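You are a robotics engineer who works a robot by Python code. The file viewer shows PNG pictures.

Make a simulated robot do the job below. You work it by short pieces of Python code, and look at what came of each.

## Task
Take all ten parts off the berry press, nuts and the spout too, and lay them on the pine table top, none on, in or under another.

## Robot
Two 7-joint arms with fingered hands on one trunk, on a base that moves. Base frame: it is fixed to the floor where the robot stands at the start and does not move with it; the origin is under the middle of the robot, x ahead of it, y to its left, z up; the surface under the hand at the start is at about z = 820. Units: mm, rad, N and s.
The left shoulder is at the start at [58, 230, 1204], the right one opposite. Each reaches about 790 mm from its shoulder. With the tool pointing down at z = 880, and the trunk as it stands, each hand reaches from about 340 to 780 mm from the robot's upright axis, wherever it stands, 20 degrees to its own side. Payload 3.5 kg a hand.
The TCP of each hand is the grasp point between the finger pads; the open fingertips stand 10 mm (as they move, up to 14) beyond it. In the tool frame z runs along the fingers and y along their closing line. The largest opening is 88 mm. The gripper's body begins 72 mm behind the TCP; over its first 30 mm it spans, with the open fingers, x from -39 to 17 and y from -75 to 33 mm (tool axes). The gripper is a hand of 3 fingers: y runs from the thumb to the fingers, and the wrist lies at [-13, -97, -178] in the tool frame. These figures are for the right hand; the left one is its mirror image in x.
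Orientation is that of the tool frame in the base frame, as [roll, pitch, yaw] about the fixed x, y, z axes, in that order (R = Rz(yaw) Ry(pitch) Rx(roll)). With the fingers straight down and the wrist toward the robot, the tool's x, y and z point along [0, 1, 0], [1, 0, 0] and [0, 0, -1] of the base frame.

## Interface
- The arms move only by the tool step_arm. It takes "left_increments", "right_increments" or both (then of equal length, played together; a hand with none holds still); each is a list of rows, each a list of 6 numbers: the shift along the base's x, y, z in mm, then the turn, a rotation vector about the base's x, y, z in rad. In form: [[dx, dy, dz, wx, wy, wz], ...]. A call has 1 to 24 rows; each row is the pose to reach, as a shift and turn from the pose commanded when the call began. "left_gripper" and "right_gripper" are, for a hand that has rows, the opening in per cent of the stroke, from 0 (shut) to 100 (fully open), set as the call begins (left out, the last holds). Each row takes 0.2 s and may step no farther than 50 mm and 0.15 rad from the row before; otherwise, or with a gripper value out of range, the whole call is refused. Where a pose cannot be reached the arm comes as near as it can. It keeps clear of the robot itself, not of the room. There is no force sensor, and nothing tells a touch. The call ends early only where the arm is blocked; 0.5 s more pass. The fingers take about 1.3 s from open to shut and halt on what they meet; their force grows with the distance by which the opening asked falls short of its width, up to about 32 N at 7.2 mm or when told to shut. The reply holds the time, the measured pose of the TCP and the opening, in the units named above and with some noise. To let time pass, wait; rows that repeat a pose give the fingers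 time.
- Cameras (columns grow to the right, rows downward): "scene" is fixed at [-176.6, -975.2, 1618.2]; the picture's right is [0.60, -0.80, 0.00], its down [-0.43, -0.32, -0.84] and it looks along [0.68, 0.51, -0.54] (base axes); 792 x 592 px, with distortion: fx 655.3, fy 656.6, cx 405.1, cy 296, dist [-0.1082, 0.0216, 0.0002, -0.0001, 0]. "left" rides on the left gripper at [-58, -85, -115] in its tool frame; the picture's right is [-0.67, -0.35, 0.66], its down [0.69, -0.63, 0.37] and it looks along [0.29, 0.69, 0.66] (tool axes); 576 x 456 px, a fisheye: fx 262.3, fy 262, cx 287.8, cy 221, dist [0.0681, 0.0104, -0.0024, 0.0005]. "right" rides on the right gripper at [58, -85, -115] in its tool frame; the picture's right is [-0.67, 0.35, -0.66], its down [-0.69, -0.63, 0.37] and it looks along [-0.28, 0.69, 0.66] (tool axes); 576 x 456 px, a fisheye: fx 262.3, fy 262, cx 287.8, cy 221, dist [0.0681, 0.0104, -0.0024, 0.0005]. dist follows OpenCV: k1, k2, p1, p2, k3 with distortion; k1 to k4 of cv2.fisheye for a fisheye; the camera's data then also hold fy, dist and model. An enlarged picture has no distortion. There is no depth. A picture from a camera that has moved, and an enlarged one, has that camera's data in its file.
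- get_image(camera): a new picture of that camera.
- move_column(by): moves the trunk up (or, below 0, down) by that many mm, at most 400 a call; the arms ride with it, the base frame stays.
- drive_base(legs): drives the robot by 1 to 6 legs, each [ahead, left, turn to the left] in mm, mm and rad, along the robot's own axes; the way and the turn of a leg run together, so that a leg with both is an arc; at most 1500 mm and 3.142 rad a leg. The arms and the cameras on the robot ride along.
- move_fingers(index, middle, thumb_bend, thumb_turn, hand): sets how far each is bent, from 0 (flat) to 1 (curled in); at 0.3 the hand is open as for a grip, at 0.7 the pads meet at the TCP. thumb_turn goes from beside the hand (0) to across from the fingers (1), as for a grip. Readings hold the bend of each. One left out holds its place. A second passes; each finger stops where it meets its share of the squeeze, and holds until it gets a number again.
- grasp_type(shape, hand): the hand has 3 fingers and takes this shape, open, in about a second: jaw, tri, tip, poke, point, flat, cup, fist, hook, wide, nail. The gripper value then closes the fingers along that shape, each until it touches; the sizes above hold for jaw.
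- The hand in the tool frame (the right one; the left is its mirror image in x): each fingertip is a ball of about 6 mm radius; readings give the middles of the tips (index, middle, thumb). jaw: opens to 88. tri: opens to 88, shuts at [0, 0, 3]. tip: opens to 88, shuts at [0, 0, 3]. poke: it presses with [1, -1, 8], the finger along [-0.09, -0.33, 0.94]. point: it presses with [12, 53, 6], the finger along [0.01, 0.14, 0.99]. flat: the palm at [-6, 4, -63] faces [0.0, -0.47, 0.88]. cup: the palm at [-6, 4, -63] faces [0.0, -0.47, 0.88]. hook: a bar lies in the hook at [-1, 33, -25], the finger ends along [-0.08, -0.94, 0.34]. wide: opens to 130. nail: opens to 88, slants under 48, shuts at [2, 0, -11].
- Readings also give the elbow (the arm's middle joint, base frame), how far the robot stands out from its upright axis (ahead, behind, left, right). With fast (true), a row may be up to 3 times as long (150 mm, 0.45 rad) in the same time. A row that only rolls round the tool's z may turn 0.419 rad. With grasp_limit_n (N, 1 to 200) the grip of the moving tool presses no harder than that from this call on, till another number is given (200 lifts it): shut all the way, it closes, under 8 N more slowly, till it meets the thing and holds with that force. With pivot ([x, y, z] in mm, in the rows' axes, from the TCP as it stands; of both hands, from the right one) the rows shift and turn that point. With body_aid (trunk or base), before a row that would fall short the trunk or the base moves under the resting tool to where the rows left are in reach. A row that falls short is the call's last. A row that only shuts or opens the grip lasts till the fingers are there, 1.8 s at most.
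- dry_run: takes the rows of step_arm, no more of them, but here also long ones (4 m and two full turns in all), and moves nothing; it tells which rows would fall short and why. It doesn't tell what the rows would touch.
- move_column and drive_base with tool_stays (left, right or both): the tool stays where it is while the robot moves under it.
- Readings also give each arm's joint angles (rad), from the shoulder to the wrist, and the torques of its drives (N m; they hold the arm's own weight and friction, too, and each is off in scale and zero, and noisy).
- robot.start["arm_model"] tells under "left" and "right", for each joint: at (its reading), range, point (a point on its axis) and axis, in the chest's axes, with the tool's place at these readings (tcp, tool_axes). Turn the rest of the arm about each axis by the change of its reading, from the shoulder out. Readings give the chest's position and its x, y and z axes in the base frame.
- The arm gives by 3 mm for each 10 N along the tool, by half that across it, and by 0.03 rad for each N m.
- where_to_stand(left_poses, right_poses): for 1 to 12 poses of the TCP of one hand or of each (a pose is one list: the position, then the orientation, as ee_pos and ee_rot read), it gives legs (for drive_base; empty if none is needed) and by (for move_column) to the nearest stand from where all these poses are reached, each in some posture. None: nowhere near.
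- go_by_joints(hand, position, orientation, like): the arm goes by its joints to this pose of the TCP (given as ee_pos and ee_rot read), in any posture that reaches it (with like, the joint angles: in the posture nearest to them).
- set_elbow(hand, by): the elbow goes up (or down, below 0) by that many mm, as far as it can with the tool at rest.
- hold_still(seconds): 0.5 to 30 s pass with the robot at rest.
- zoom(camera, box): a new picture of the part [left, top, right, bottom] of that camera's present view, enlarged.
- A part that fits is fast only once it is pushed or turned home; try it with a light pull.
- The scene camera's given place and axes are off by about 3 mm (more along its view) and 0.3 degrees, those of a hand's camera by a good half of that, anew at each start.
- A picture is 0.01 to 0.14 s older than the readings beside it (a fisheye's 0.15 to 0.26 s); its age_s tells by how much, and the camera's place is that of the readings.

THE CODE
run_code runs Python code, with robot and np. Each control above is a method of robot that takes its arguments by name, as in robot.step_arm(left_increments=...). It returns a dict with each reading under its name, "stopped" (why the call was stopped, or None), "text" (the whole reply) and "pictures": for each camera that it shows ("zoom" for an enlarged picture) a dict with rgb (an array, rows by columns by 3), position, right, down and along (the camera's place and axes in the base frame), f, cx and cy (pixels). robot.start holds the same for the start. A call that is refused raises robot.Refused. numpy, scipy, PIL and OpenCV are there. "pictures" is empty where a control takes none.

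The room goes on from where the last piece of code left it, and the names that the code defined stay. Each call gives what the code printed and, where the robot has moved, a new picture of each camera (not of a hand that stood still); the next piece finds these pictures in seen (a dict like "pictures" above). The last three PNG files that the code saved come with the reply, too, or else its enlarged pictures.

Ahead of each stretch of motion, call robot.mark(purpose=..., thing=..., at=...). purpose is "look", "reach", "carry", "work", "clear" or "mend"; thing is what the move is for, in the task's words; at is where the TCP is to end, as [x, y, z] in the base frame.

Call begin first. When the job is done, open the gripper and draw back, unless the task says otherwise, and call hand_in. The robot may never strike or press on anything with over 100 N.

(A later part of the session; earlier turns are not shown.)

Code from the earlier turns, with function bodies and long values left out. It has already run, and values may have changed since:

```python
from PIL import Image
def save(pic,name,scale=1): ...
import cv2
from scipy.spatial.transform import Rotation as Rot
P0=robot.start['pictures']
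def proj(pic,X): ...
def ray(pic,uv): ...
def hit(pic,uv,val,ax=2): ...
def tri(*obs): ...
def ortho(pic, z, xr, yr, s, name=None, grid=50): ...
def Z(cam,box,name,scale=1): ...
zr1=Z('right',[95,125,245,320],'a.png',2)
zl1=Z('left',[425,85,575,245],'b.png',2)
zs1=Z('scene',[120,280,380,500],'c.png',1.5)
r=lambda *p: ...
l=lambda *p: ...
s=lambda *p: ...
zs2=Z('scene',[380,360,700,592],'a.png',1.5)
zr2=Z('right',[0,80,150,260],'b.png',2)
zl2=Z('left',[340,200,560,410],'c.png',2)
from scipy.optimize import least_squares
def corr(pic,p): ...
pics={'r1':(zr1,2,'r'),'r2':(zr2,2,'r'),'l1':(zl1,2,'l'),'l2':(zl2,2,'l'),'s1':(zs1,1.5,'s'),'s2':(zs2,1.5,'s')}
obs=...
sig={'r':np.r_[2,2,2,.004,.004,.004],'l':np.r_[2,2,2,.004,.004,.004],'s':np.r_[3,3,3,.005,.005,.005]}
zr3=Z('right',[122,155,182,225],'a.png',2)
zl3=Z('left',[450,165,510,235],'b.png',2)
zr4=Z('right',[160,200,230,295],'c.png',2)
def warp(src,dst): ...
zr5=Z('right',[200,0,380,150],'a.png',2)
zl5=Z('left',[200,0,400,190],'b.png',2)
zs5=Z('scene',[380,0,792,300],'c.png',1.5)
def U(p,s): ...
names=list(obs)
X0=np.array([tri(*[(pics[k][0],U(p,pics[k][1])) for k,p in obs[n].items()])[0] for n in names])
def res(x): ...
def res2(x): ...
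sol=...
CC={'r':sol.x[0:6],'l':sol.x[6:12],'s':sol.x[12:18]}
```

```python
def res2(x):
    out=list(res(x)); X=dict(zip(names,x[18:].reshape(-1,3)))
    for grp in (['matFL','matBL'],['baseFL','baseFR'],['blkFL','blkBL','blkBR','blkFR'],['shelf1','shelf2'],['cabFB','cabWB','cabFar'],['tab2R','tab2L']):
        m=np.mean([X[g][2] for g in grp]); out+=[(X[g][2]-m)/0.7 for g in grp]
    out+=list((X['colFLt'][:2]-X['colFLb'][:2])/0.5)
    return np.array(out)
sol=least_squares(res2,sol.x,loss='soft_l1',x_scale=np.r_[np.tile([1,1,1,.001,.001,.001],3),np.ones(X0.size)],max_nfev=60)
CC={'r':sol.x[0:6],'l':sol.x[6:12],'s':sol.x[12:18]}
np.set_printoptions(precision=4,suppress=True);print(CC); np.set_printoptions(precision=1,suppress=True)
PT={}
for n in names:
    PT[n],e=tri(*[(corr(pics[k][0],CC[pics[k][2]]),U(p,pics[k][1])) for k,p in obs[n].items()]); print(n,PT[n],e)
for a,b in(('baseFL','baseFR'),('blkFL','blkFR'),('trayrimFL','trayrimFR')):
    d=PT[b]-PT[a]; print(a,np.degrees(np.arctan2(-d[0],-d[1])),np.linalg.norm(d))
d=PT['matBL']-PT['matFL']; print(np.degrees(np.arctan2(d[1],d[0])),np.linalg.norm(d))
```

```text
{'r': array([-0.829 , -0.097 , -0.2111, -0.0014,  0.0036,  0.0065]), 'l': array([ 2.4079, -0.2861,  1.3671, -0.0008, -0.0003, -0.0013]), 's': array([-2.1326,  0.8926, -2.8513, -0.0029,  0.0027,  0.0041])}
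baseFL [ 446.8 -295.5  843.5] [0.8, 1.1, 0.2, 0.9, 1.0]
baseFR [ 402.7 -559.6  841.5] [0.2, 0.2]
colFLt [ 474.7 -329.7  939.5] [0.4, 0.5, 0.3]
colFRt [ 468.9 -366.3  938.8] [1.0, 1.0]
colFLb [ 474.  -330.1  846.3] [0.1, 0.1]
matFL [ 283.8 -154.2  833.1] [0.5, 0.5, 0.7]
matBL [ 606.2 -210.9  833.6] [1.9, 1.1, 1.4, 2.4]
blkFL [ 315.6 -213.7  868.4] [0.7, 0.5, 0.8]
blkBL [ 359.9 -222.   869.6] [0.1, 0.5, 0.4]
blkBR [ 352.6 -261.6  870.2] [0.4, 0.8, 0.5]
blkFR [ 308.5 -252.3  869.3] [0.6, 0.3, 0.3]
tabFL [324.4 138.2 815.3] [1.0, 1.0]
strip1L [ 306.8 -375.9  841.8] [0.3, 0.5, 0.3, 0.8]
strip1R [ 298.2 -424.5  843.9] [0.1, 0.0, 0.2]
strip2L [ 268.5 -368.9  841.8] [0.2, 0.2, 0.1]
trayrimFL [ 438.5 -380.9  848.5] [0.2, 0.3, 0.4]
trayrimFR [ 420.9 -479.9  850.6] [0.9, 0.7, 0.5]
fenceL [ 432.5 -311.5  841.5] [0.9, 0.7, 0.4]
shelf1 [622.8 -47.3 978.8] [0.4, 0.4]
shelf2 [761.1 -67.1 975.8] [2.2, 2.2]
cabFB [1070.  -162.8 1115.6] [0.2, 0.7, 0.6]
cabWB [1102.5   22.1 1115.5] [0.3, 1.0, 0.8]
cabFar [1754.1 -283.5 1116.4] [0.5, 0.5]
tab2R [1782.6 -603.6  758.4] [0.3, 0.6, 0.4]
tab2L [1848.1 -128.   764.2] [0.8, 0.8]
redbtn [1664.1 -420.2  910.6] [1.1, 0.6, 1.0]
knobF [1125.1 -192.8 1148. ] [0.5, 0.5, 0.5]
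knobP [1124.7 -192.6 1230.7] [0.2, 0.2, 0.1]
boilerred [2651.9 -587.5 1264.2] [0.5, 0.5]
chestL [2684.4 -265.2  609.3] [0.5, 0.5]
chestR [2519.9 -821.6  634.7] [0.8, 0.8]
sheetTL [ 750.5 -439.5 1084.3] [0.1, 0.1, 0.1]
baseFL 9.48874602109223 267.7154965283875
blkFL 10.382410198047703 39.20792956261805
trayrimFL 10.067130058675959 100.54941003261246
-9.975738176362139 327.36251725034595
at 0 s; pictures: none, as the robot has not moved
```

```python
yaw=np.radians(-10); A=np.array([np.sin(yaw),-np.cos(yaw),0.]); B=np.array([np.cos(yaw),np.sin(yaw),0.]); UP=np.array([0,0,1.])
zs6=robot.zoom(camera='scene',box=[345,310,445,400])['pictures']['zoom']
zs7=robot.zoom(camera='scene',box=[300,280,400,370])['pictures']['zoom']
zs8=robot.zoom(camera='scene',box=[290,235,480,480])['pictures']['zoom']
cr=lambda z:corr(z,CC['r']); cl=lambda z:corr(z,CC['l']); cs=lambda z:corr(z,CC['s'])
def circ(c,n,r,N=120):
    n=np.asarray(n,float); e1=np.cross(n,[0,0,1.]) if abs(n[2])<.9 else np.cross(n,[1.,0,0]); e1/=np.linalg.norm(e1); e2=np.cross(n,e1)
    t=np.linspace(0,2*np.pi,N); return np.asarray(c)+r*(np.outer(np.cos(t),e1)+np.outer(np.sin(t),e2))
def cdist(pic,sc,pts,c,n,r):
    uv=proj(pic,circ(c,n,r,721)); out=[]
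    for p in pts:
        q=np.array(U(p,sc)); s0=uv[:-1]; dd=uv[1:]-s0
        t=np.clip(((q-s0)*dd).sum(1)/np.maximum((dd*dd).sum(1),1e-12),0,1); e=q-(s0+t[:,None]*dd); dist=np.linalg.norm(e,axis=1); i=dist.argmin()
        sg=np.sign(dd[i,0]*e[i,1]-dd[i,1]*e[i,0]); out.append(sg*dist[i]/pic['f']*np.dot(np.asarray(c)-pic['position'],pic['along']))
    return out
def fitc(views,c0,n,r0):
    f=lambda x:np.concatenate([cdist(p,s_,pts,x[:3],n,x[3]) for p,s_,pts in views])
    s_=least_squares(f,np.r_[c0,r0]); return s_.x,np.abs(s_.fun).max()
O=np.array([491.,-352.,970.])
def pc(X): d=np.asarray(X)[:3]-O; return np.array([d@A,d@B,X[2]])
def W(a,b,z): return np.array([O[0],O[1],0])+a*A+b*B+z*UP
fits={
'spout end':([(cs(zs6),1.5,[(935,560),(895,508),(820,552),(770,630),(754,690),(800,733),(870,695),(915,635)]),(cr(zr4),2,[(943,722),(765,873),(870,800),(820,838)])],W(180,0,970),A,20),
'spout seam':([(cs(zs6),1.5,[(770,463),(720,485),(685,525),(667,570),(668,610)]),(cr(zr4),2,[(828,622),(685,737),(760,686)]),(cl(zl1),2,[(945,340),(990,352),(1018,395)])],W(155,0,970),A,15),
'spout start':([(cs(zs6),1.5,[(685,413),(640,435),(605,478),(589,530)]),(cr(zr4),2,[(762,542),(614,652),(690,597)])],W(140,0,970),A,15),
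'ring back':([(cs(zs6),1.5,[(330,94),(262,120),(200,185),(165,255),(156,320)]),(cr(zr4),2,[(460,56),(153,268),(300,143),(380,90),(220,203)])],W(35,0,970),A,30),
'ring front':([(cs(zs6),1.5,[(487,215),(455,152),(400,140),(310,185),(250,275),(232,380),(300,450)]),(cr(zr4),2,[(535,160),(243,360),(385,232)])],W(50,0,970),A,30),
'hopper top':([(cs(zs8),1,[(219,70),(305,25),(392,64),(305,112),(250,101),(360,98),(250,36),(360,34)]),(cr(zr1),2,[(645,112),(505,225),(560,370),(780,441),(893,315),(800,175)]),(cl(zl1),2,[(220,530),(400,333),(600,294),(785,390),(700,538),(400,630)])],W(0,0,1085),UP,56),
'cup top':([(cs(zs2),1.5,[(92,160),(160,115),(226,157),(160,205)]),(cr(zr4),2,[(577,900),(615,795),(889,900),(740,1062),(630,1025),(850,1010)])],W(180,0,915),UP,28),
'body back':([(cl(zl3),2,[(609,200),(640,170),(760,215),(870,330),(918,440),(890,470),(800,432)]),(cr(zr3),2,[(390,595),(440,524),(560,446)]),(cs(zs7),1.5,[(360,410),(385,320),(440,270)])],W(-35,0,970),A,22),
'hub back':([(cl(zl3),2,[(473,382),(490,376),(560,425),(612,505)]),(cr(zr3),2,[(333,382),(400,318),(480,283)]),(cs(zs7),1.5,[(326,325),(345,277),(395,250)])],W(-60,0,970),A,12),
}
for k,v in fits.items():
    x,e=fitc(*v); print(k,x,pc(x),round(e,2))
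for n in('colFLt','colFRt','baseFL','baseFR','trayrimFL','trayrimFR','matFL','matBL','tabFL','shelf1','shelf2','sheetTL'): print(n,pc(PT[n]))
```

```text
spout end [ 459.9 -523.4  974.    19.6] [174.2  -0.9 974. ] 2.33
spout seam [ 467.2 -496.3  970.4   15.8] [146.3   1.6 970.4] 0.38
spout start [ 469.9 -478.7  970.4   15.8] [128.4   1.3 970.4] 0.51
ring back [ 486.1 -386.9  970.7   29.2] [ 35.2   1.2 970.7] 0.27
ring front [ 483.2 -405.1  970.8   28.9] [ 53.7   1.6 970.8] 0.45
hopper top [ 492.2 -350.9 1095.1   58. ] [  -1.2    1.  1095.1] 2.98
cup top [ 462.1 -529.1  914.9   29.8] [179.4   2.3 914.9] 0.64
body back [ 498.7 -315.1  971.1   23.5] [-37.6   1.2 971.1] 1.11
hub back [ 502.8 -290.2  970.4   11.8] [-62.9   0.9 970.4] 0.47
colFLt [-19.1 -20.  939.5]
colFRt [ 17.9 -19.2 938.8]
baseFL [-48.  -53.3 843.5]
baseFR [219.7 -50.9 841.5]
trayrimFL [ 37.6 -46.7 848.5]
trayrimFR [138.1 -46.8 850.6]
matFL [-158.8 -238.4  833.1]
matBL [-158.9   89.   833.6]
tabFL [-453.8 -249.2  815.3]
shelf1 [-322.9   76.9  978.8]
shelf2 [-327.5  216.5  975.8]
sheetTL [  41.1  270.8 1084.3]
at 0 s; pictures: 022_zoom.png, 023_zoom.png, 024_zoom.png
```

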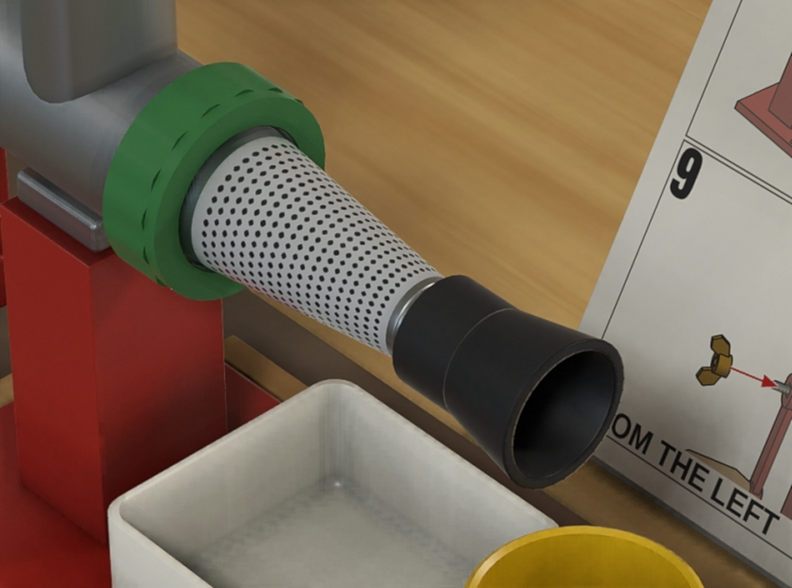

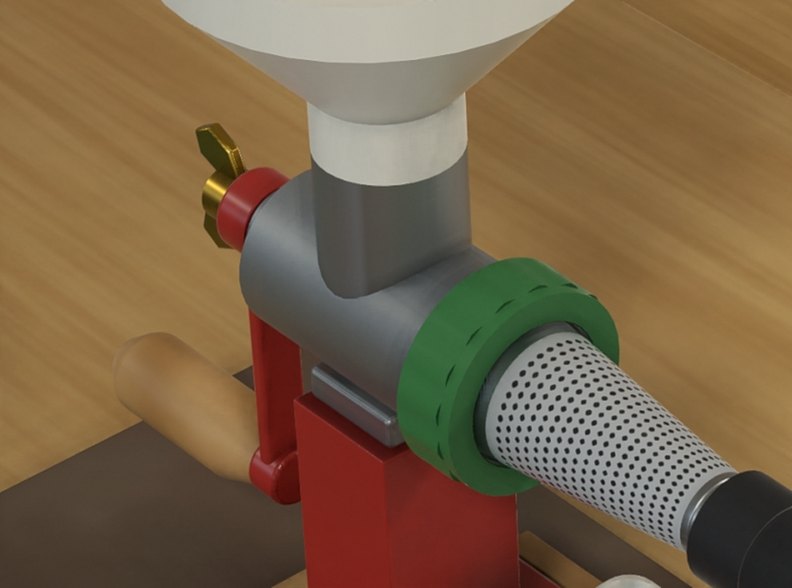

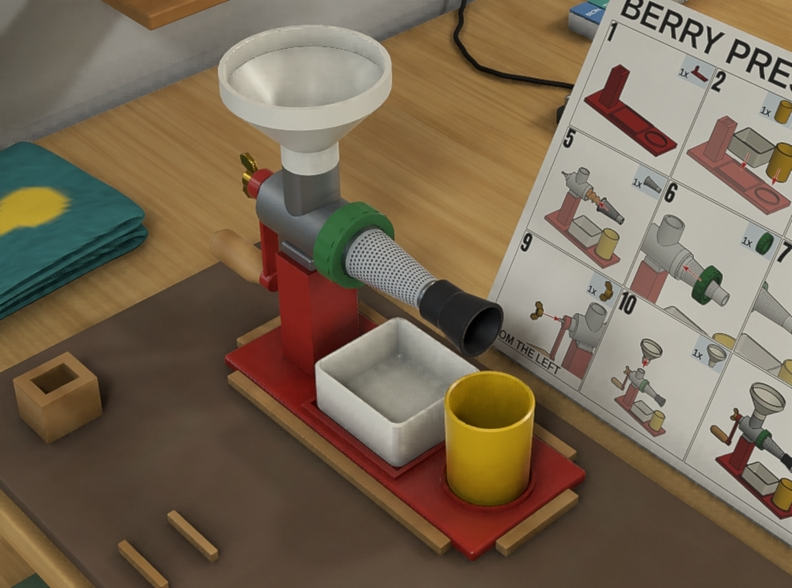

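```python
O=np.array([492.2,-352.2,970.5]); ZA=970.5
def T(*o): X,e=tri(*[(p,U(q,s_)) for p,s_,q in o]); return pc(X),e
def onb(pic,sc,p,b=0):
    o,d=ray(pic,U(p,sc)); t=(b-(o-O)@B)/(d@B); return pc(o+t*d)
def onz(pic,sc,p,z): return pc(hit(pic,U(p,sc),z))
print('wing top tip',T((cr(zr3),2,(333,126)),(cl(zl3),2,(345,490)),(cs(zs7),1.5,(308,188))))
print('wing top 2',T((cr(zr3),2,(378,152)),(cl(zl3),2,(397,455)),(cs(zs7),1.5,(328,186))))
print('wing top 3',T((cr(zr3),2,(422,230)),(cl(zl3),2,(478,420)),(cs(zs7),1.5,(352,224))))
print('wing low tip',T((cr(zr3),2,(268,266)),(cl(zl3),2,(383,590))))
print('stud end',onb(cl(zl3),2,(424,519)), 'nut end',onb(cl(zl3),2,(465,525)))
print('handle end',onb(cl(zl3),2,(135,968)),'handle root',onb(cl(zl3),2,(600,720)), onb(cr(zr3),2,(330,712)))
print('tray FL',T((cr(zr1),2,(520,677)),(cl(zl1),2,(655,770)),(cs(zs8),1,(317,366))))
print('tray FR',T((cr(zr1),2,(668,836)),(cl(zl1),2,(940,622)),(cs(zs8),1,(399,426))))
print('tray BL',onz(cs(zs8),1,(400,318),888))
print('table back left',onz(cr(zr2),2,(1077,258),820),'table back right',onz(cs(zs2),1.5,(1146,365),820),'back mid',onz(cl(zl1),2,(58,527),820),onz(cl(zl1),2,(108,493),820))
print('sheet foot',onz(cr(zr1),2,(756,537),820),onz(cs(zs2),1.5,(835,524),820),onz(cs(zs2),1.5,(1056,300),820))
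print('mat BR',onz(cs(zs2),1.5,(875,604),834))
print('shirt',[onz(cr(zr2),2,p,850) for p in((560,282),(845,550),(360,715))])
def overlay(pic,sc,curves,name):
    im=cv2.resize(np.ascontiguousarray(pic['rgb']).astype(np.uint8),None,fx=sc,fy=sc,interpolation=cv2.INTER_CUBIC)
    for c in curves:
        c=np.asarray(c,float); ok=((c-pic['position'])@pic['along'])>1
        if not ok.all(): continue
        uv=proj(pic,c)*sc-.5
        cv2.polylines(im,[np.round(uv*16).astype(np.int32)],False,(255,0,255),1,cv2.LINE_AA,4)
    Image.fromarray(im).save(name)
def model():
    C=[]
    for a,r_ in((-37.5,23.5),(-51,11),(-52,12),(-63,12),(-63,7),(-76,7),(35,29),(54,29),(128.4,15.8),(146.3,15.8),(171,21)): C.append(circ(W(a,0,ZA),A,r_))
    for a,r_ in((-52,9),(-63,9),(-78,12),(-122,12),(-128,8)): C.append(circ(W(a,0,ZA-75),A,r_))
    for z,r_ in((1095,58),(1081,58),(1036,19),(1020,19)): C.append(circ(W(0,0,z),UP,r_))
    for z in(915,846): C.append(circ(W(179,0,z),UP,29.5))
    C.append([W(43,-41,888),W(133,-41,888),W(133,41,888),W(43,41,888),W(43,-41,888)])
    return C
overlay(cs(zs8),2,model(),'a.png'); overlay(cr(zr1),2,model(),'b.png'); overlay(cl(zl1),2,model(),'c.png')
```

```text
wing top tip (array([-84.3,   0.7, 985.7]), [0.9, 0.6, 0.3])
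wing top 2 (array([-78.3,   0.6, 988.9]), [0.5, 0.2, 0.6])
wing top 3 (array([-69.2,  -0.2, 986. ]), [0.2, 0.4, 0.4])
wing low tip (array([-83.5,  -0.6, 956.1]), [1.3, 1.3])
stud end [-77.2   0.  970. ] nut end [-72.9  -0.  962.4]
handle end [-128.    -0.   885.3] handle root [-61.8  -0.  883. ] [-51.5  -0.  885.6]
tray FL (array([ 45.7, -39. , 884.4]), [0.4, 0.3, 0.4])
tray FR (array([132. , -37.8, 885. ]), [0.9, 0.6, 0.4])
tray BL [ 49.1  36.7 888. ]
table back left [-449.9  303.1  820. ] table back right [509. 308. 820.] back mid [  7.3 313.2 820. ] [ 41.2 310.5 820. ]
sheet foot [ 42.9 123.6 820. ] [461.8 126.1 820. ] [461.1 316.  820. ]
mat BR [499.1  91.1 834. ]
shirt [array([-408.4,  -18.1,  850. ]), array([-239.7,    1.6,  850. ]), array([-212.9, -192.7,  850. ])]
at 0 s; pictures: a.png, b.png, c.png
```

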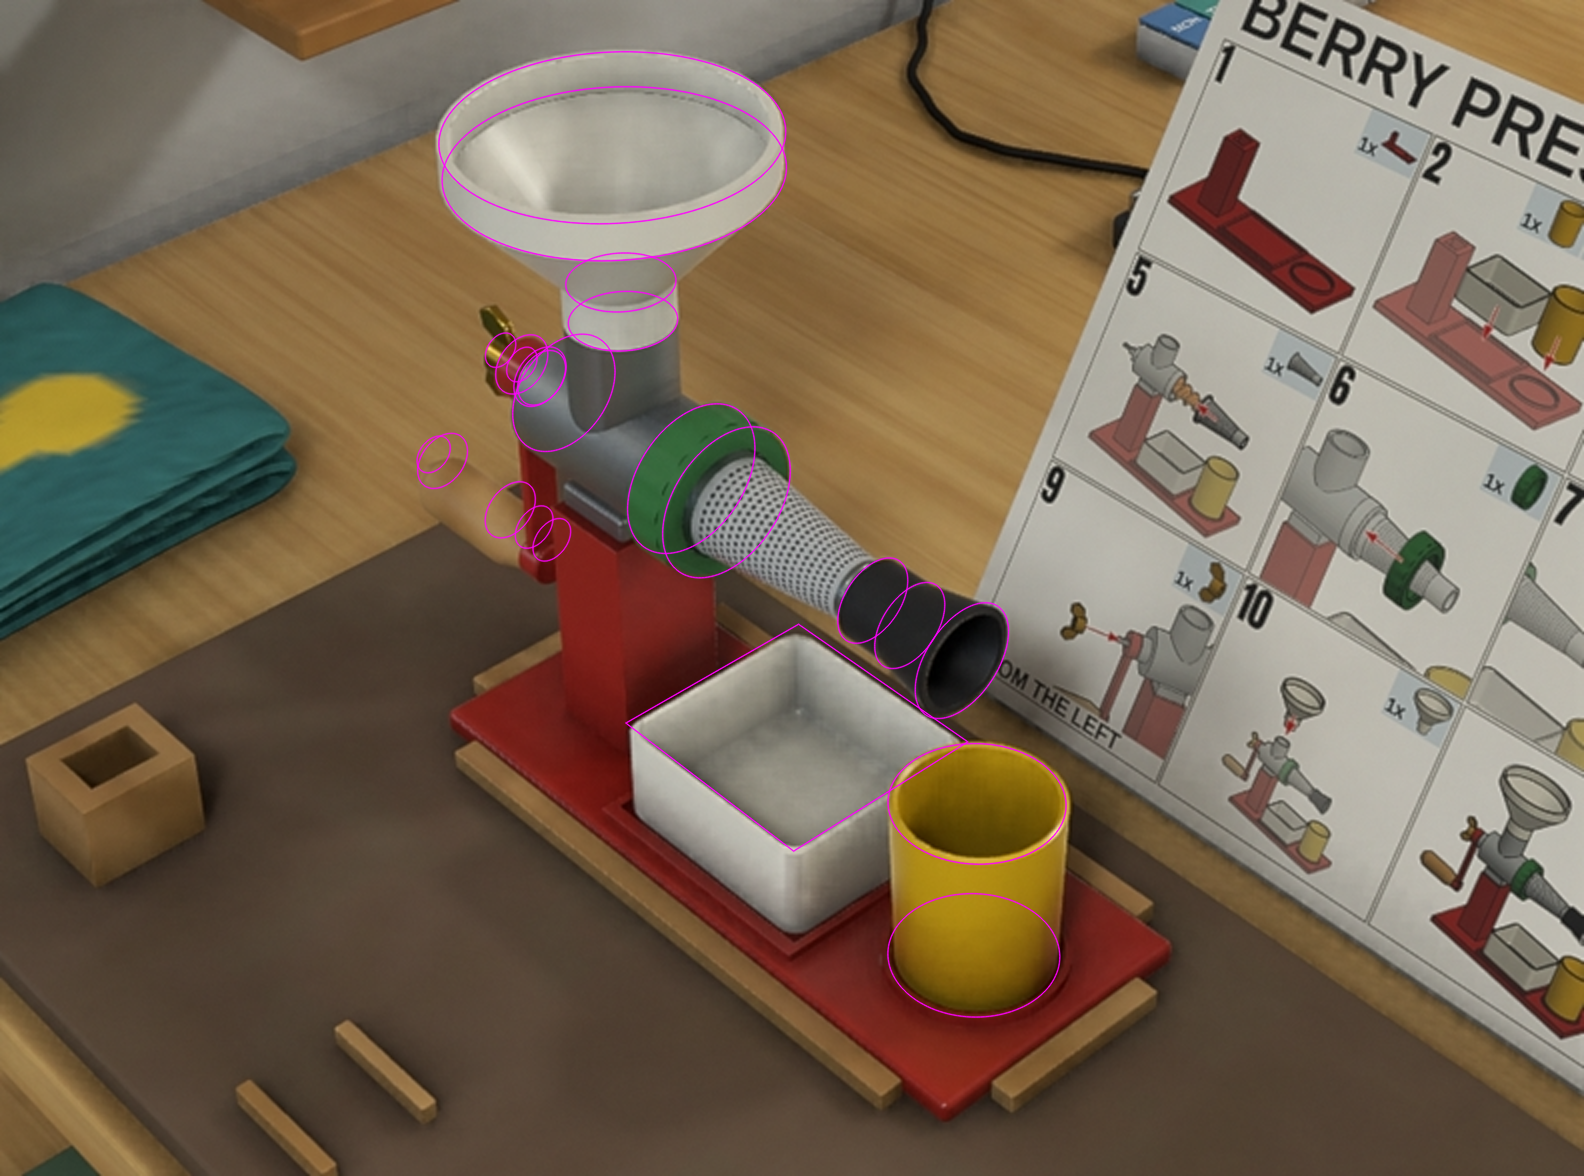

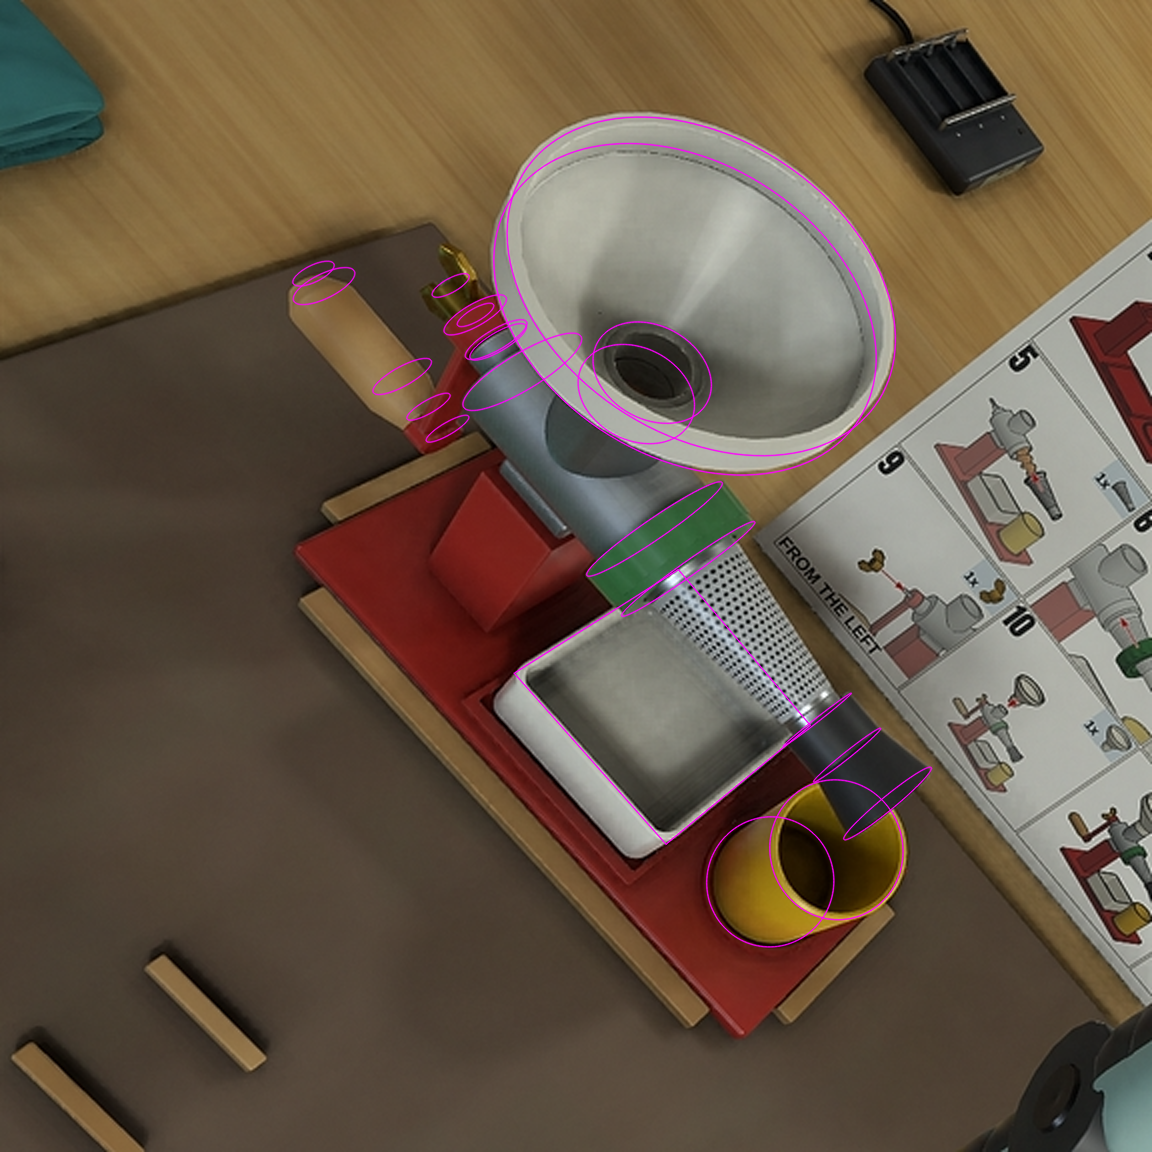

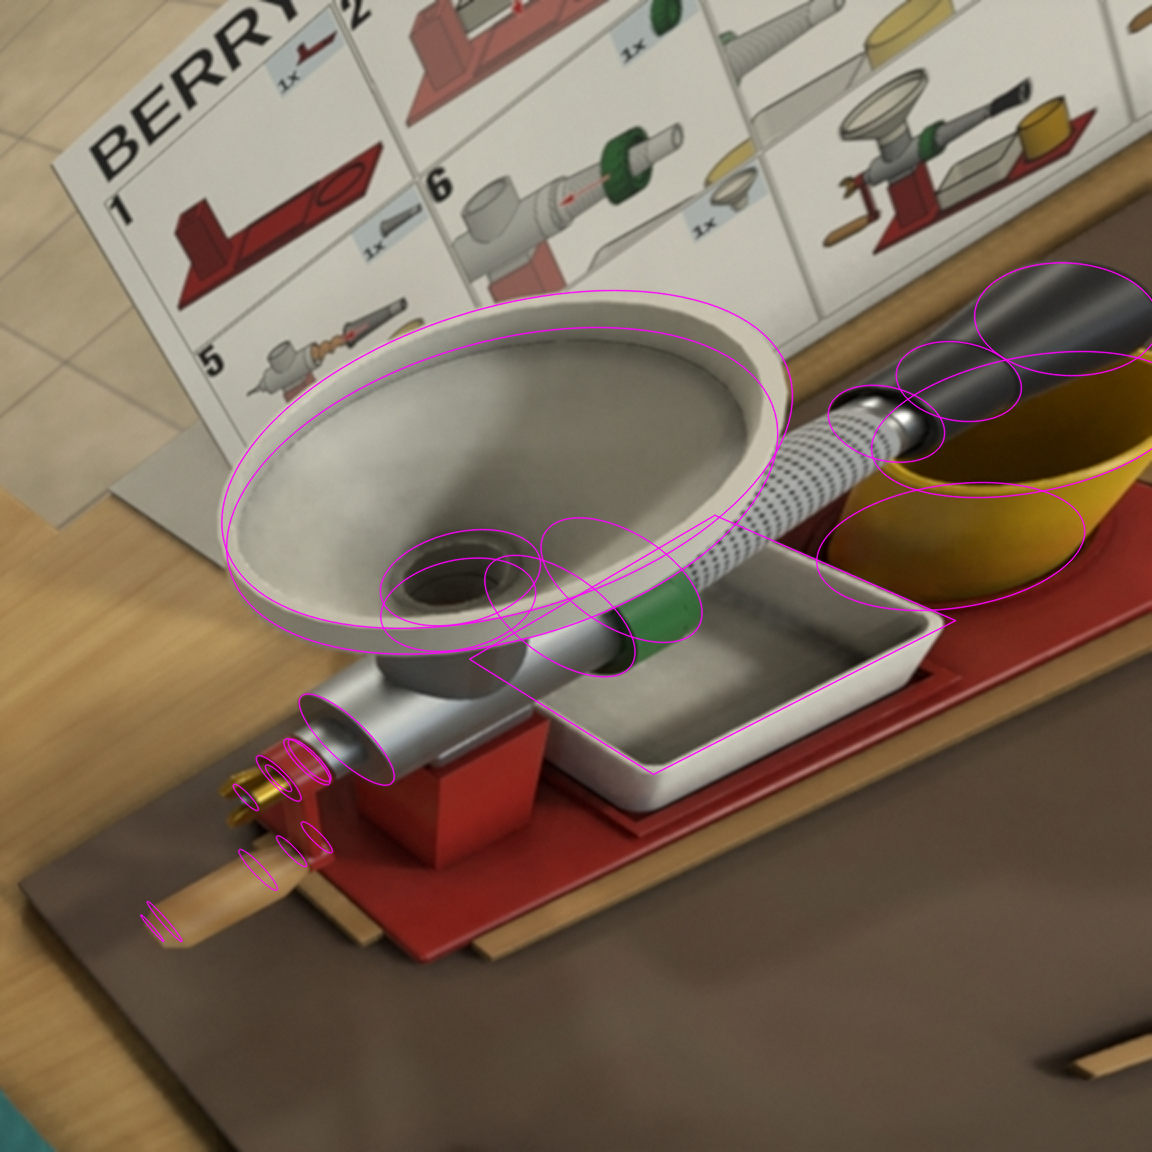

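```python
import time
S=robot.start; AM=S['arm_model']
def Rm(rpy): return Rot.from_euler('xyz',rpy).as_matrix()
def rpy(R): return Rot.from_matrix(R).as_euler('xyz')
def rv(v): return Rot.from_rotvec(np.asarray(v,float)).as_matrix()
def _rod(ax,t):
    x,y,z=ax;c=np.cos(t);s_=np.sin(t);C=1-c
    return np.array([[c+x*x*C,x*y*C-z*s_,x*z*C+y*s_],[y*x*C+z*s_,c+y*y*C,y*z*C-x*s_],[z*x*C-y*s_,z*y*C+x*s_,c+z*z*C]])
ARM={}
for h in('left','right'):
    m=AM[h]; ax=np.array(m['axis']); ax/=np.linalg.norm(ax,axis=1)[:,None]
    ARM[h]=dict(at=np.array(m['at']),lo=np.array(m['range'])[:,0],hi=np.array(m['range'])[:,1],p=np.array(m['point']),ax=ax,tcp=np.array(m['tcp']),R=Rot.from_matrix(np.array(m['tool_axes']).T).as_matrix())
def chest(s): return np.array(s['chest position'],float),np.array(s['chest axes'],float).T
def fk(h,q,ch):
    m=ARM[h]; R=ch[1].copy(); t=ch[0].copy(); P=[];AX=[]
    for i in range(7):
        p=R@m['p'][i]+t; a=R@m['ax'][i]; P.append(p);AX.append(a)
        Q=_rod(a,q[i]-m['at'][i]); R=Q@R; t=Q@(t-p)+p
    return R@m['tcp']+t,R@m['R'],np.array(P),np.array(AX)
for h in('left','right'):
    p,R,P,_=fk(h,S[h+'_joint angles'],chest(S)); print(p,rpy(R),P)
def rowto(p0,R0,p,R): return list(map(float,np.r_[np.asarray(p)-p0,Rot.from_matrix(R@R0.T).as_rotvec()]))
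RD0=np.array([[0,1,0],[1,0,0],[0,0,-1.]]).T
p0=np.array(S['left_ee_pos']);R0=Rm(S['left_ee_rot'])
for x in(700,760,820,880,940):
    r_=robot.dry_run(left_increments=[rowto(p0,R0,[x,200,850],RD0)]); print(x,r_['text'])
    print('   ',robot.where_to_stand(left_poses=[[x,200,850,*rpy(RD0)]])['text'])
```

```text
[ 395.4  -76.9 1316. ] [3.1 0.  1.6] [[  43.9  172.9 1170.9]
 [  58.6  229.5 1204.4]
 [ 114.1  233.3 1275.6]
 [ 245.   213.5 1442. ]
 [ 273.8  127.7 1473.8]
 [ 298.   -64.2 1493.5]
 [ 331.2  -64.2 1449.6]]
[ 308.2 -466.1 1316. ] [3.1 0.  1.6] [[  43.9 -173.2 1170.8]
 [  61.2 -230.4 1201.8]
 [ 130.5 -218.5 1258.5]
 [ 287.2 -216.7 1402.5]
 [ 276.8 -301.8 1445.5]
 [ 210.9 -478.3 1493.6]
 [ 244.1 -478.5 1449.8]]
700 every row is in reach
left fingertips at the last pose, as now bent (base frame): [[747.0, 197.0, 849.0], [748.0, 211.0, 848.0], [648.0, 202.0, 850.0]]
    legs: []
by: -200.0
760 left hand would fall short: row 1 (row 1: joint 7 at its end (1 is at the shoulder); short by 35.0 mm and 0.0 rad; the last pose is in reach with the trunk moved by -150.0 mm; with body_aid the robot looks for a place from which the rows are in reach)
left fingertips at the last pose, as now bent (base frame): [[807.0, 197.0, 849.0], [808.0, 211.0, 848.0], [708.0, 202.0, 850.0]]
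    legs: [[0.0, 0.0, -0.262]]
by: -200.0
820 left hand would fall short: row 1 (row 1: joint 7 at its end (1 is at the shoulder); short by 121.0 mm and 0.0 rad; the last pose is in reach with the trunk moved by -150.0 mm; with body_aid the robot looks for a place from which the rows are in reach)
left fingertips at the last pose, as now bent (base frame): [[867.0, 197.0, 849.0], [868.0, 211.0, 848.0], [768.0, 202.0, 850.0]]
    legs: [[0.0, 75.0, 0.0], [0.0, 0.0, -0.524]]
by: -200.0
880 left hand would fall short: row 1 (row 1: joint 7 at its end (1 is at the shoulder); short by 203.0 mm and 0.0 rad; no clear posture reaches the last pose from here; it does with the base 200.0 mm ahead and 0.0 to the left; with body_aid the robot looks for a place from which the rows are in reach)
left fingertips at the last pose, as now bent (base frame): [[927.0, 197.0, 849.0], [928.0, 211.0, 848.0], [828.0, 202.0, 850.0]]
    legs: [[75.0, 300.0, 0.0], [0.0, 0.0, -1.047]]
by: -200.0
940 left hand would fall short: row 1 (row 1: joint 7 at its end (1 is at the shoulder); short by 280.0 mm and 0.0 rad; no clear posture reaches the last pose from here; it does with the base 200.0 mm ahead and 0.0 to the left and the trunk moved by -150.0; with body_aid the robot looks for a place from which the rows are in reach)
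left fingertips at the last pose, as now bent (base frame): [[987.0, 197.0, 849.0], [988.0, 211.0, 848.0], [888.0, 202.0, 850.0]]
    legs: [[150.0, 450.0, 0.0], [0.0, 0.0, -1.047]]
by: -200.0
at 0 s; pictures: scene
```

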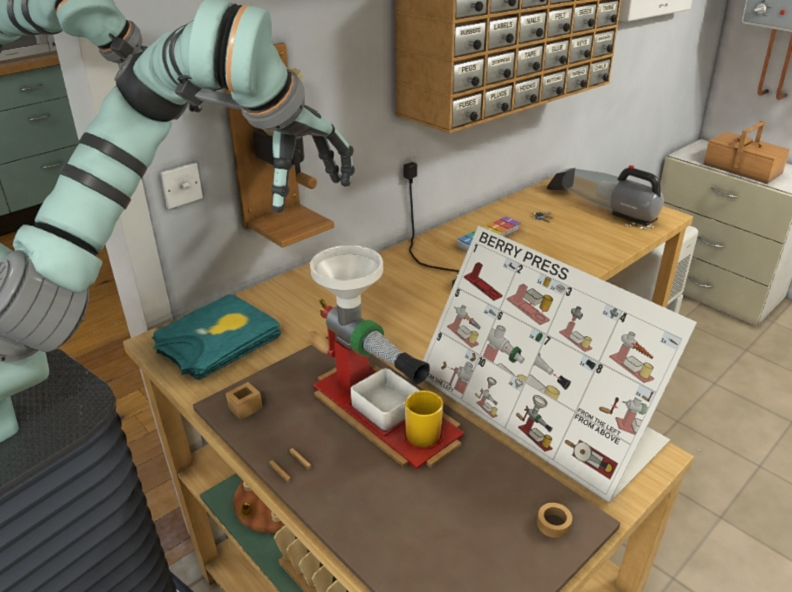

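```python
zs9=Z('scene',[0,250,330,592],'a.png',1.5)
zl9=Z('left',[400,310,576,456],'b.png',2)
zr9=Z('right',[0,240,200,456],'c.png',2)
```

```text
at 0 s; pictures: a.png, b.png, c.png
```

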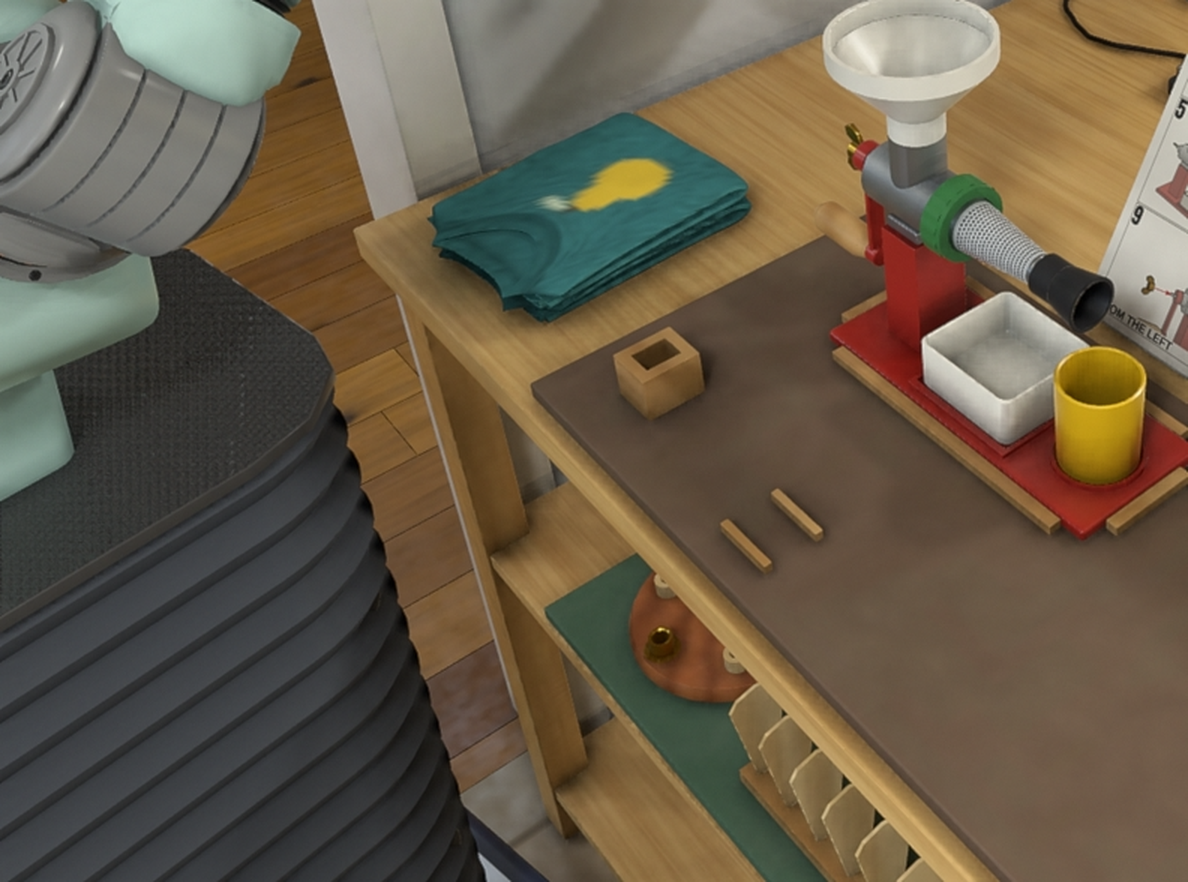

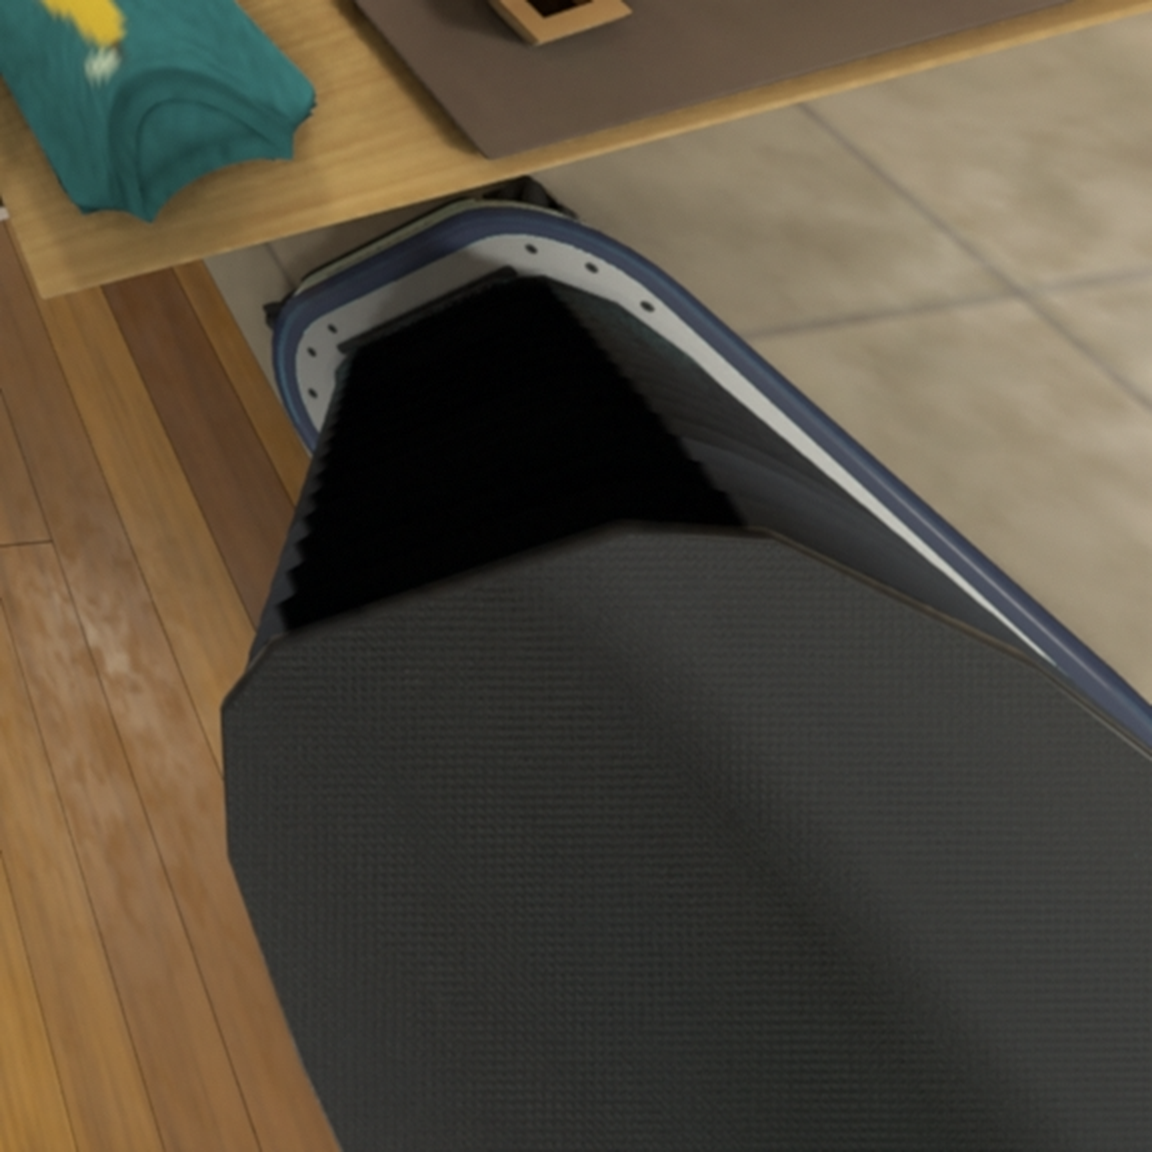

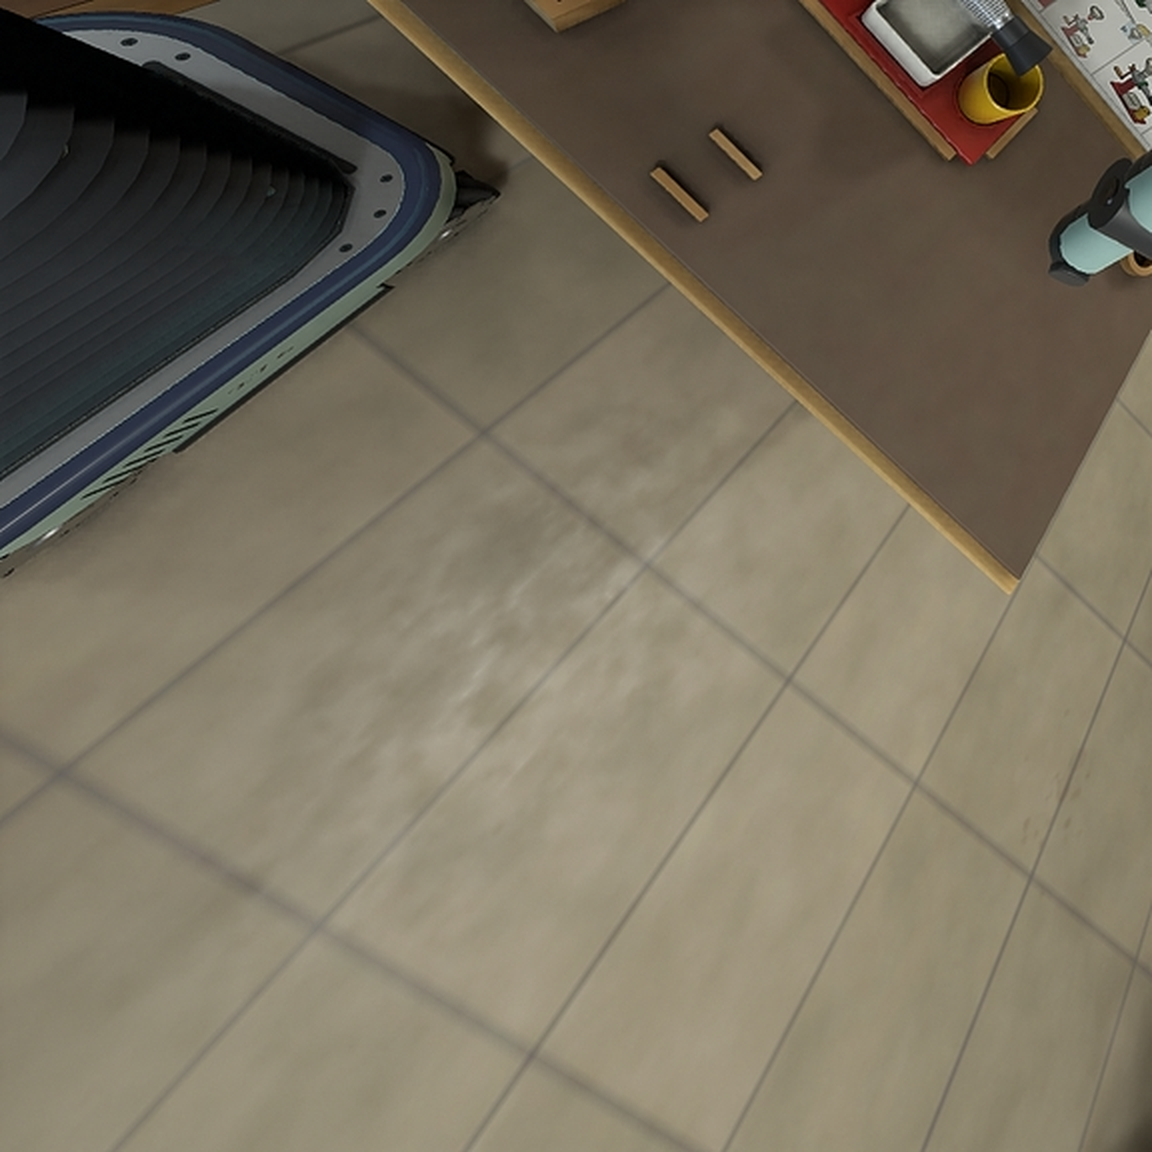

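```python
print('wheel corner',tri((cr(zr9),U((499,191),2)),(cl(zl9),U((530,176),2))))
print('dots',tri((cr(zr9),U((386,178),2)),(cl(zl9),U((531,248),2))),tri((cr(zr9),U((346,247),2)),(cl(zl9),U((647,306),2))))
print('plate',tri((cs(zs9),U((333,372),1.5)),(cl(zl9),U((620,521),2))),tri((cs(zs9),U((316,420),1.5)),(cl(zl9),U((775,533),2))))
print('shelf corner',hit(cs(zs9),U((492,556),1.5),500),hit(cs(zs9),U((492,556),1.5),470))
for z_ in (30,80): print(hit(cr(zr9),U((499,191),2),z_))
for z_ in (180,220): print(hit(cr(zr9),U((454,160),2),z_),hit(cr(zr9),U((190,15),2),z_))
for y,zz in((200,850),(0,850),(-150,850),(200,1000)):
  for x in(720,750,780,810,840,870):
    t=robot.dry_run(left_increments=[rowto(p0,R0,[x,y,zz],RD0)])['text'].split('\n')[0]; print(x,y,zz,t[t.find('(row'):][:210] if '(row' in t else t)
```

```text
wheel corner (array([ 215.1, -195. ,   72.9]), [1.4, 1.4])
dots (array([ 179.9, -134.1,  244.9]), [0.3, 0.3]) (array([ 115.6, -171.6,  244.6]), [0.2, 0.2])
plate (array([177.3, -83.4, 881.7]), [4.9, 4.9]) (array([ 153.2, -120. ,  876.9]), [5.5, 5.5])
shelf corner [313.8  34.5 500. ] [327.1  61.7 470. ]
[ 216.1 -188.7   30. ]
[ 216.5 -196.6   80. ]
[ 222.1 -147.2  180. ] [219.7 151.4 180. ]
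[ 222.2 -155.6  220. ] [219.9 133.4 220. ]
720 200 850 every row is in reach
750 200 850 (row 1: joint 7 at its end (1 is at the shoulder); short by 24.0 mm and 0.0 rad; the last pose is in reach with the trunk moved by -100.0 mm; with body_aid the robot looks for a place from which the rows are in
780 200 850 (row 1: joint 7 at its end (1 is at the shoulder); short by 67.0 mm and 0.0 rad; the last pose is in reach with the trunk moved by -200.0 mm; with body_aid the robot looks for a place from which the rows are in
810 200 850 (row 1: joint 7 at its end (1 is at the shoulder); short by 108.0 mm and 0.0 rad; the last pose is in reach with the trunk moved by -250.0 mm; with body_aid the robot looks for a place from which the rows are i
840 200 850 (row 1: joint 7 at its end (1 is at the shoulder); short by 148.0 mm and 0.0 rad; the last pose is in reach with the trunk moved by -200.0 mm; with body_aid the robot looks for a place from which the rows are i
870 200 850 (row 1: joint 7 at its end (1 is at the shoulder); short by 188.0 mm and 0.0 rad; no clear posture reaches the last pose from here; it does with the base 100.0 mm ahead and 0.0 to the left and the trunk moved b
720 0 850 (row 1: the arm is stretched; short by 43.0 mm and 0.0 rad; the last pose is in reach with the trunk moved by -150.0 mm; with body_aid the robot looks for a place from which the rows are in reach)
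750 0 850 (row 1: the arm is stretched; short by 84.0 mm and 0.0 rad; the last pose is in reach with the trunk moved by -200.0 mm; with body_aid the robot looks for a place from which the rows are in reach)
780 0 850 (row 1: the arm is stretched; short by 124.0 mm and 0.0 rad; the last pose is in reach with the trunk moved by -150.0 mm; with body_aid the robot looks for a place from which the rows are in reach)
810 0 850 (row 1: the arm is stretched; short by 162.0 mm and 0.0 rad; the last pose is in reach with the trunk moved by -250.0 mm; with body_aid the robot looks for a place from which the rows are in reach)
840 0 850 (row 1: the arm is stretched; short by 202.0 mm and 0.0 rad; no clear posture reaches the last pose from here; it does with the base 200.0 mm ahead and 0.0 to the left; with body_aid the robot looks for a place
870 0 850 (row 1: the arm is stretched; short by 238.0 mm and 0.0 rad; no clear posture reaches the last pose from here; it does with the base 200.0 mm ahead and 0.0 to the left and the trunk moved by -150.0; with body_a
720 -150 850 (row 1: the arm is stretched; short by 148.0 mm and 0.0 rad; no clear posture reaches the last pose from here; it does with the base 100.0 mm ahead and 0.0 to the left and the trunk moved by -150.0; with body_a
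750 -150 850 (row 1: the arm is stretched; short by 182.0 mm and 0.0 rad; no clear posture reaches the last pose from here; it does with the base 71.0 mm ahead and -71.0 to the left and the trunk moved by -150.0; with body_
780 -150 850 (row 1: the arm is stretched; short by 217.0 mm and 0.0 rad; no clear posture reaches the last pose from here; it does with the base 200.0 mm ahead and 0.0 to the left and the trunk moved by -150.0; with body_a
810 -150 850 (row 1: the arm is stretched; short by 249.0 mm and 0.0 rad; no clear posture reaches the last pose from here; it does with the base 200.0 mm ahead and 0.0 to the left and the trunk moved by -150.0; with body_a
840 -150 850 (row 1: the arm is stretched; short by 283.0 mm and 0.0 rad; no clear posture reaches the last pose from here; it does with the base 141.0 mm ahead and -141.0 to the left and the trunk moved by -150.0; with bod
870 -150 850 (row 1: the arm is stretched; short by 314.0 mm and 0.0 rad; no clear posture reaches the last pose from here; it does with the base 141.0 mm ahead and -141.0 to the left and the trunk moved by -150.0; with bod
720 200 1000 every row is in reach
750 200 1000 (row 1: joint 7 at its end (1 is at the shoulder); short by 6.0 mm and 0.0 rad; another posture of the arm reaches the last pose; with body_aid the robot looks for a place from which the rows are in reach)
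780 200 1000 (row 1: joint 7 at its end (1 is at the shoulder); short by 48.0 mm and 0.0 rad; the last pose is in reach with the trunk moved by -100.0 mm; with body_aid the robot looks for a place from which the rows are in
810 200 1000 (row 1: joint 7 at its end (1 is at the shoulder); short by 94.0 mm and 0.0 rad; no clear posture reaches the last pose from here; it does with the base 100.0 mm ahead and 0.0 to the left; with body_aid the rob
840 200 1000 (row 1: joint 7 at its end (1 is at the shoulder); short by 137.0 mm and 0.0 rad; no clear posture reaches the last pose from here; it does with the base 100.0 mm ahead and 0.0 to the left and the trunk moved b
870 200 1000 (row 1: joint 7 at its end (1 is at the shoulder); short by 178.0 mm and 0.0 rad; no clear posture reaches the last pose from here; it does with the base 200.0 mm ahead and 0.0 to the left; with body_aid the ro
at 0 s; pictures: scene
```

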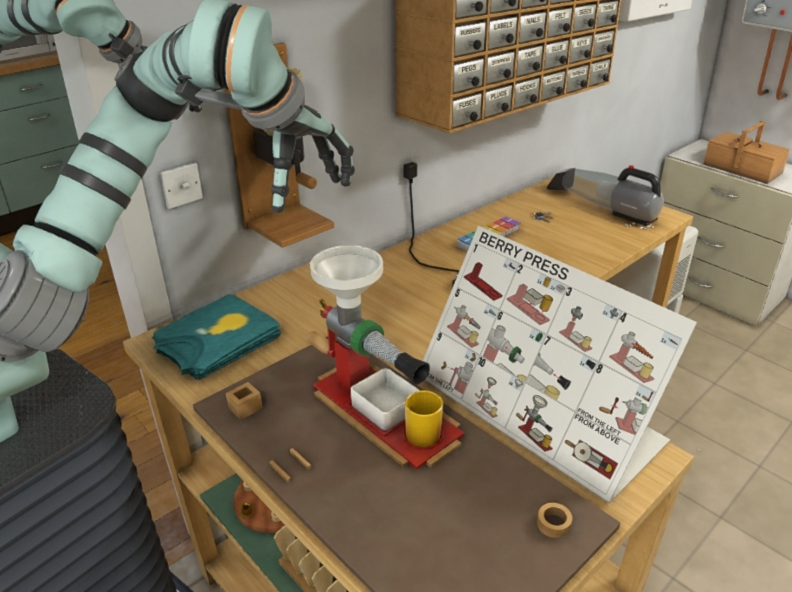

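```python
zs10=Z('scene',[50,20,350,300],'a.png',1.5)
zr10=Z('right',[60,0,200,110],'b.png',2)
zl10=Z('left',[140,120,360,290],'c.png',2)
```

```text
at 0 s; pictures: a.png, b.png, c.png
```

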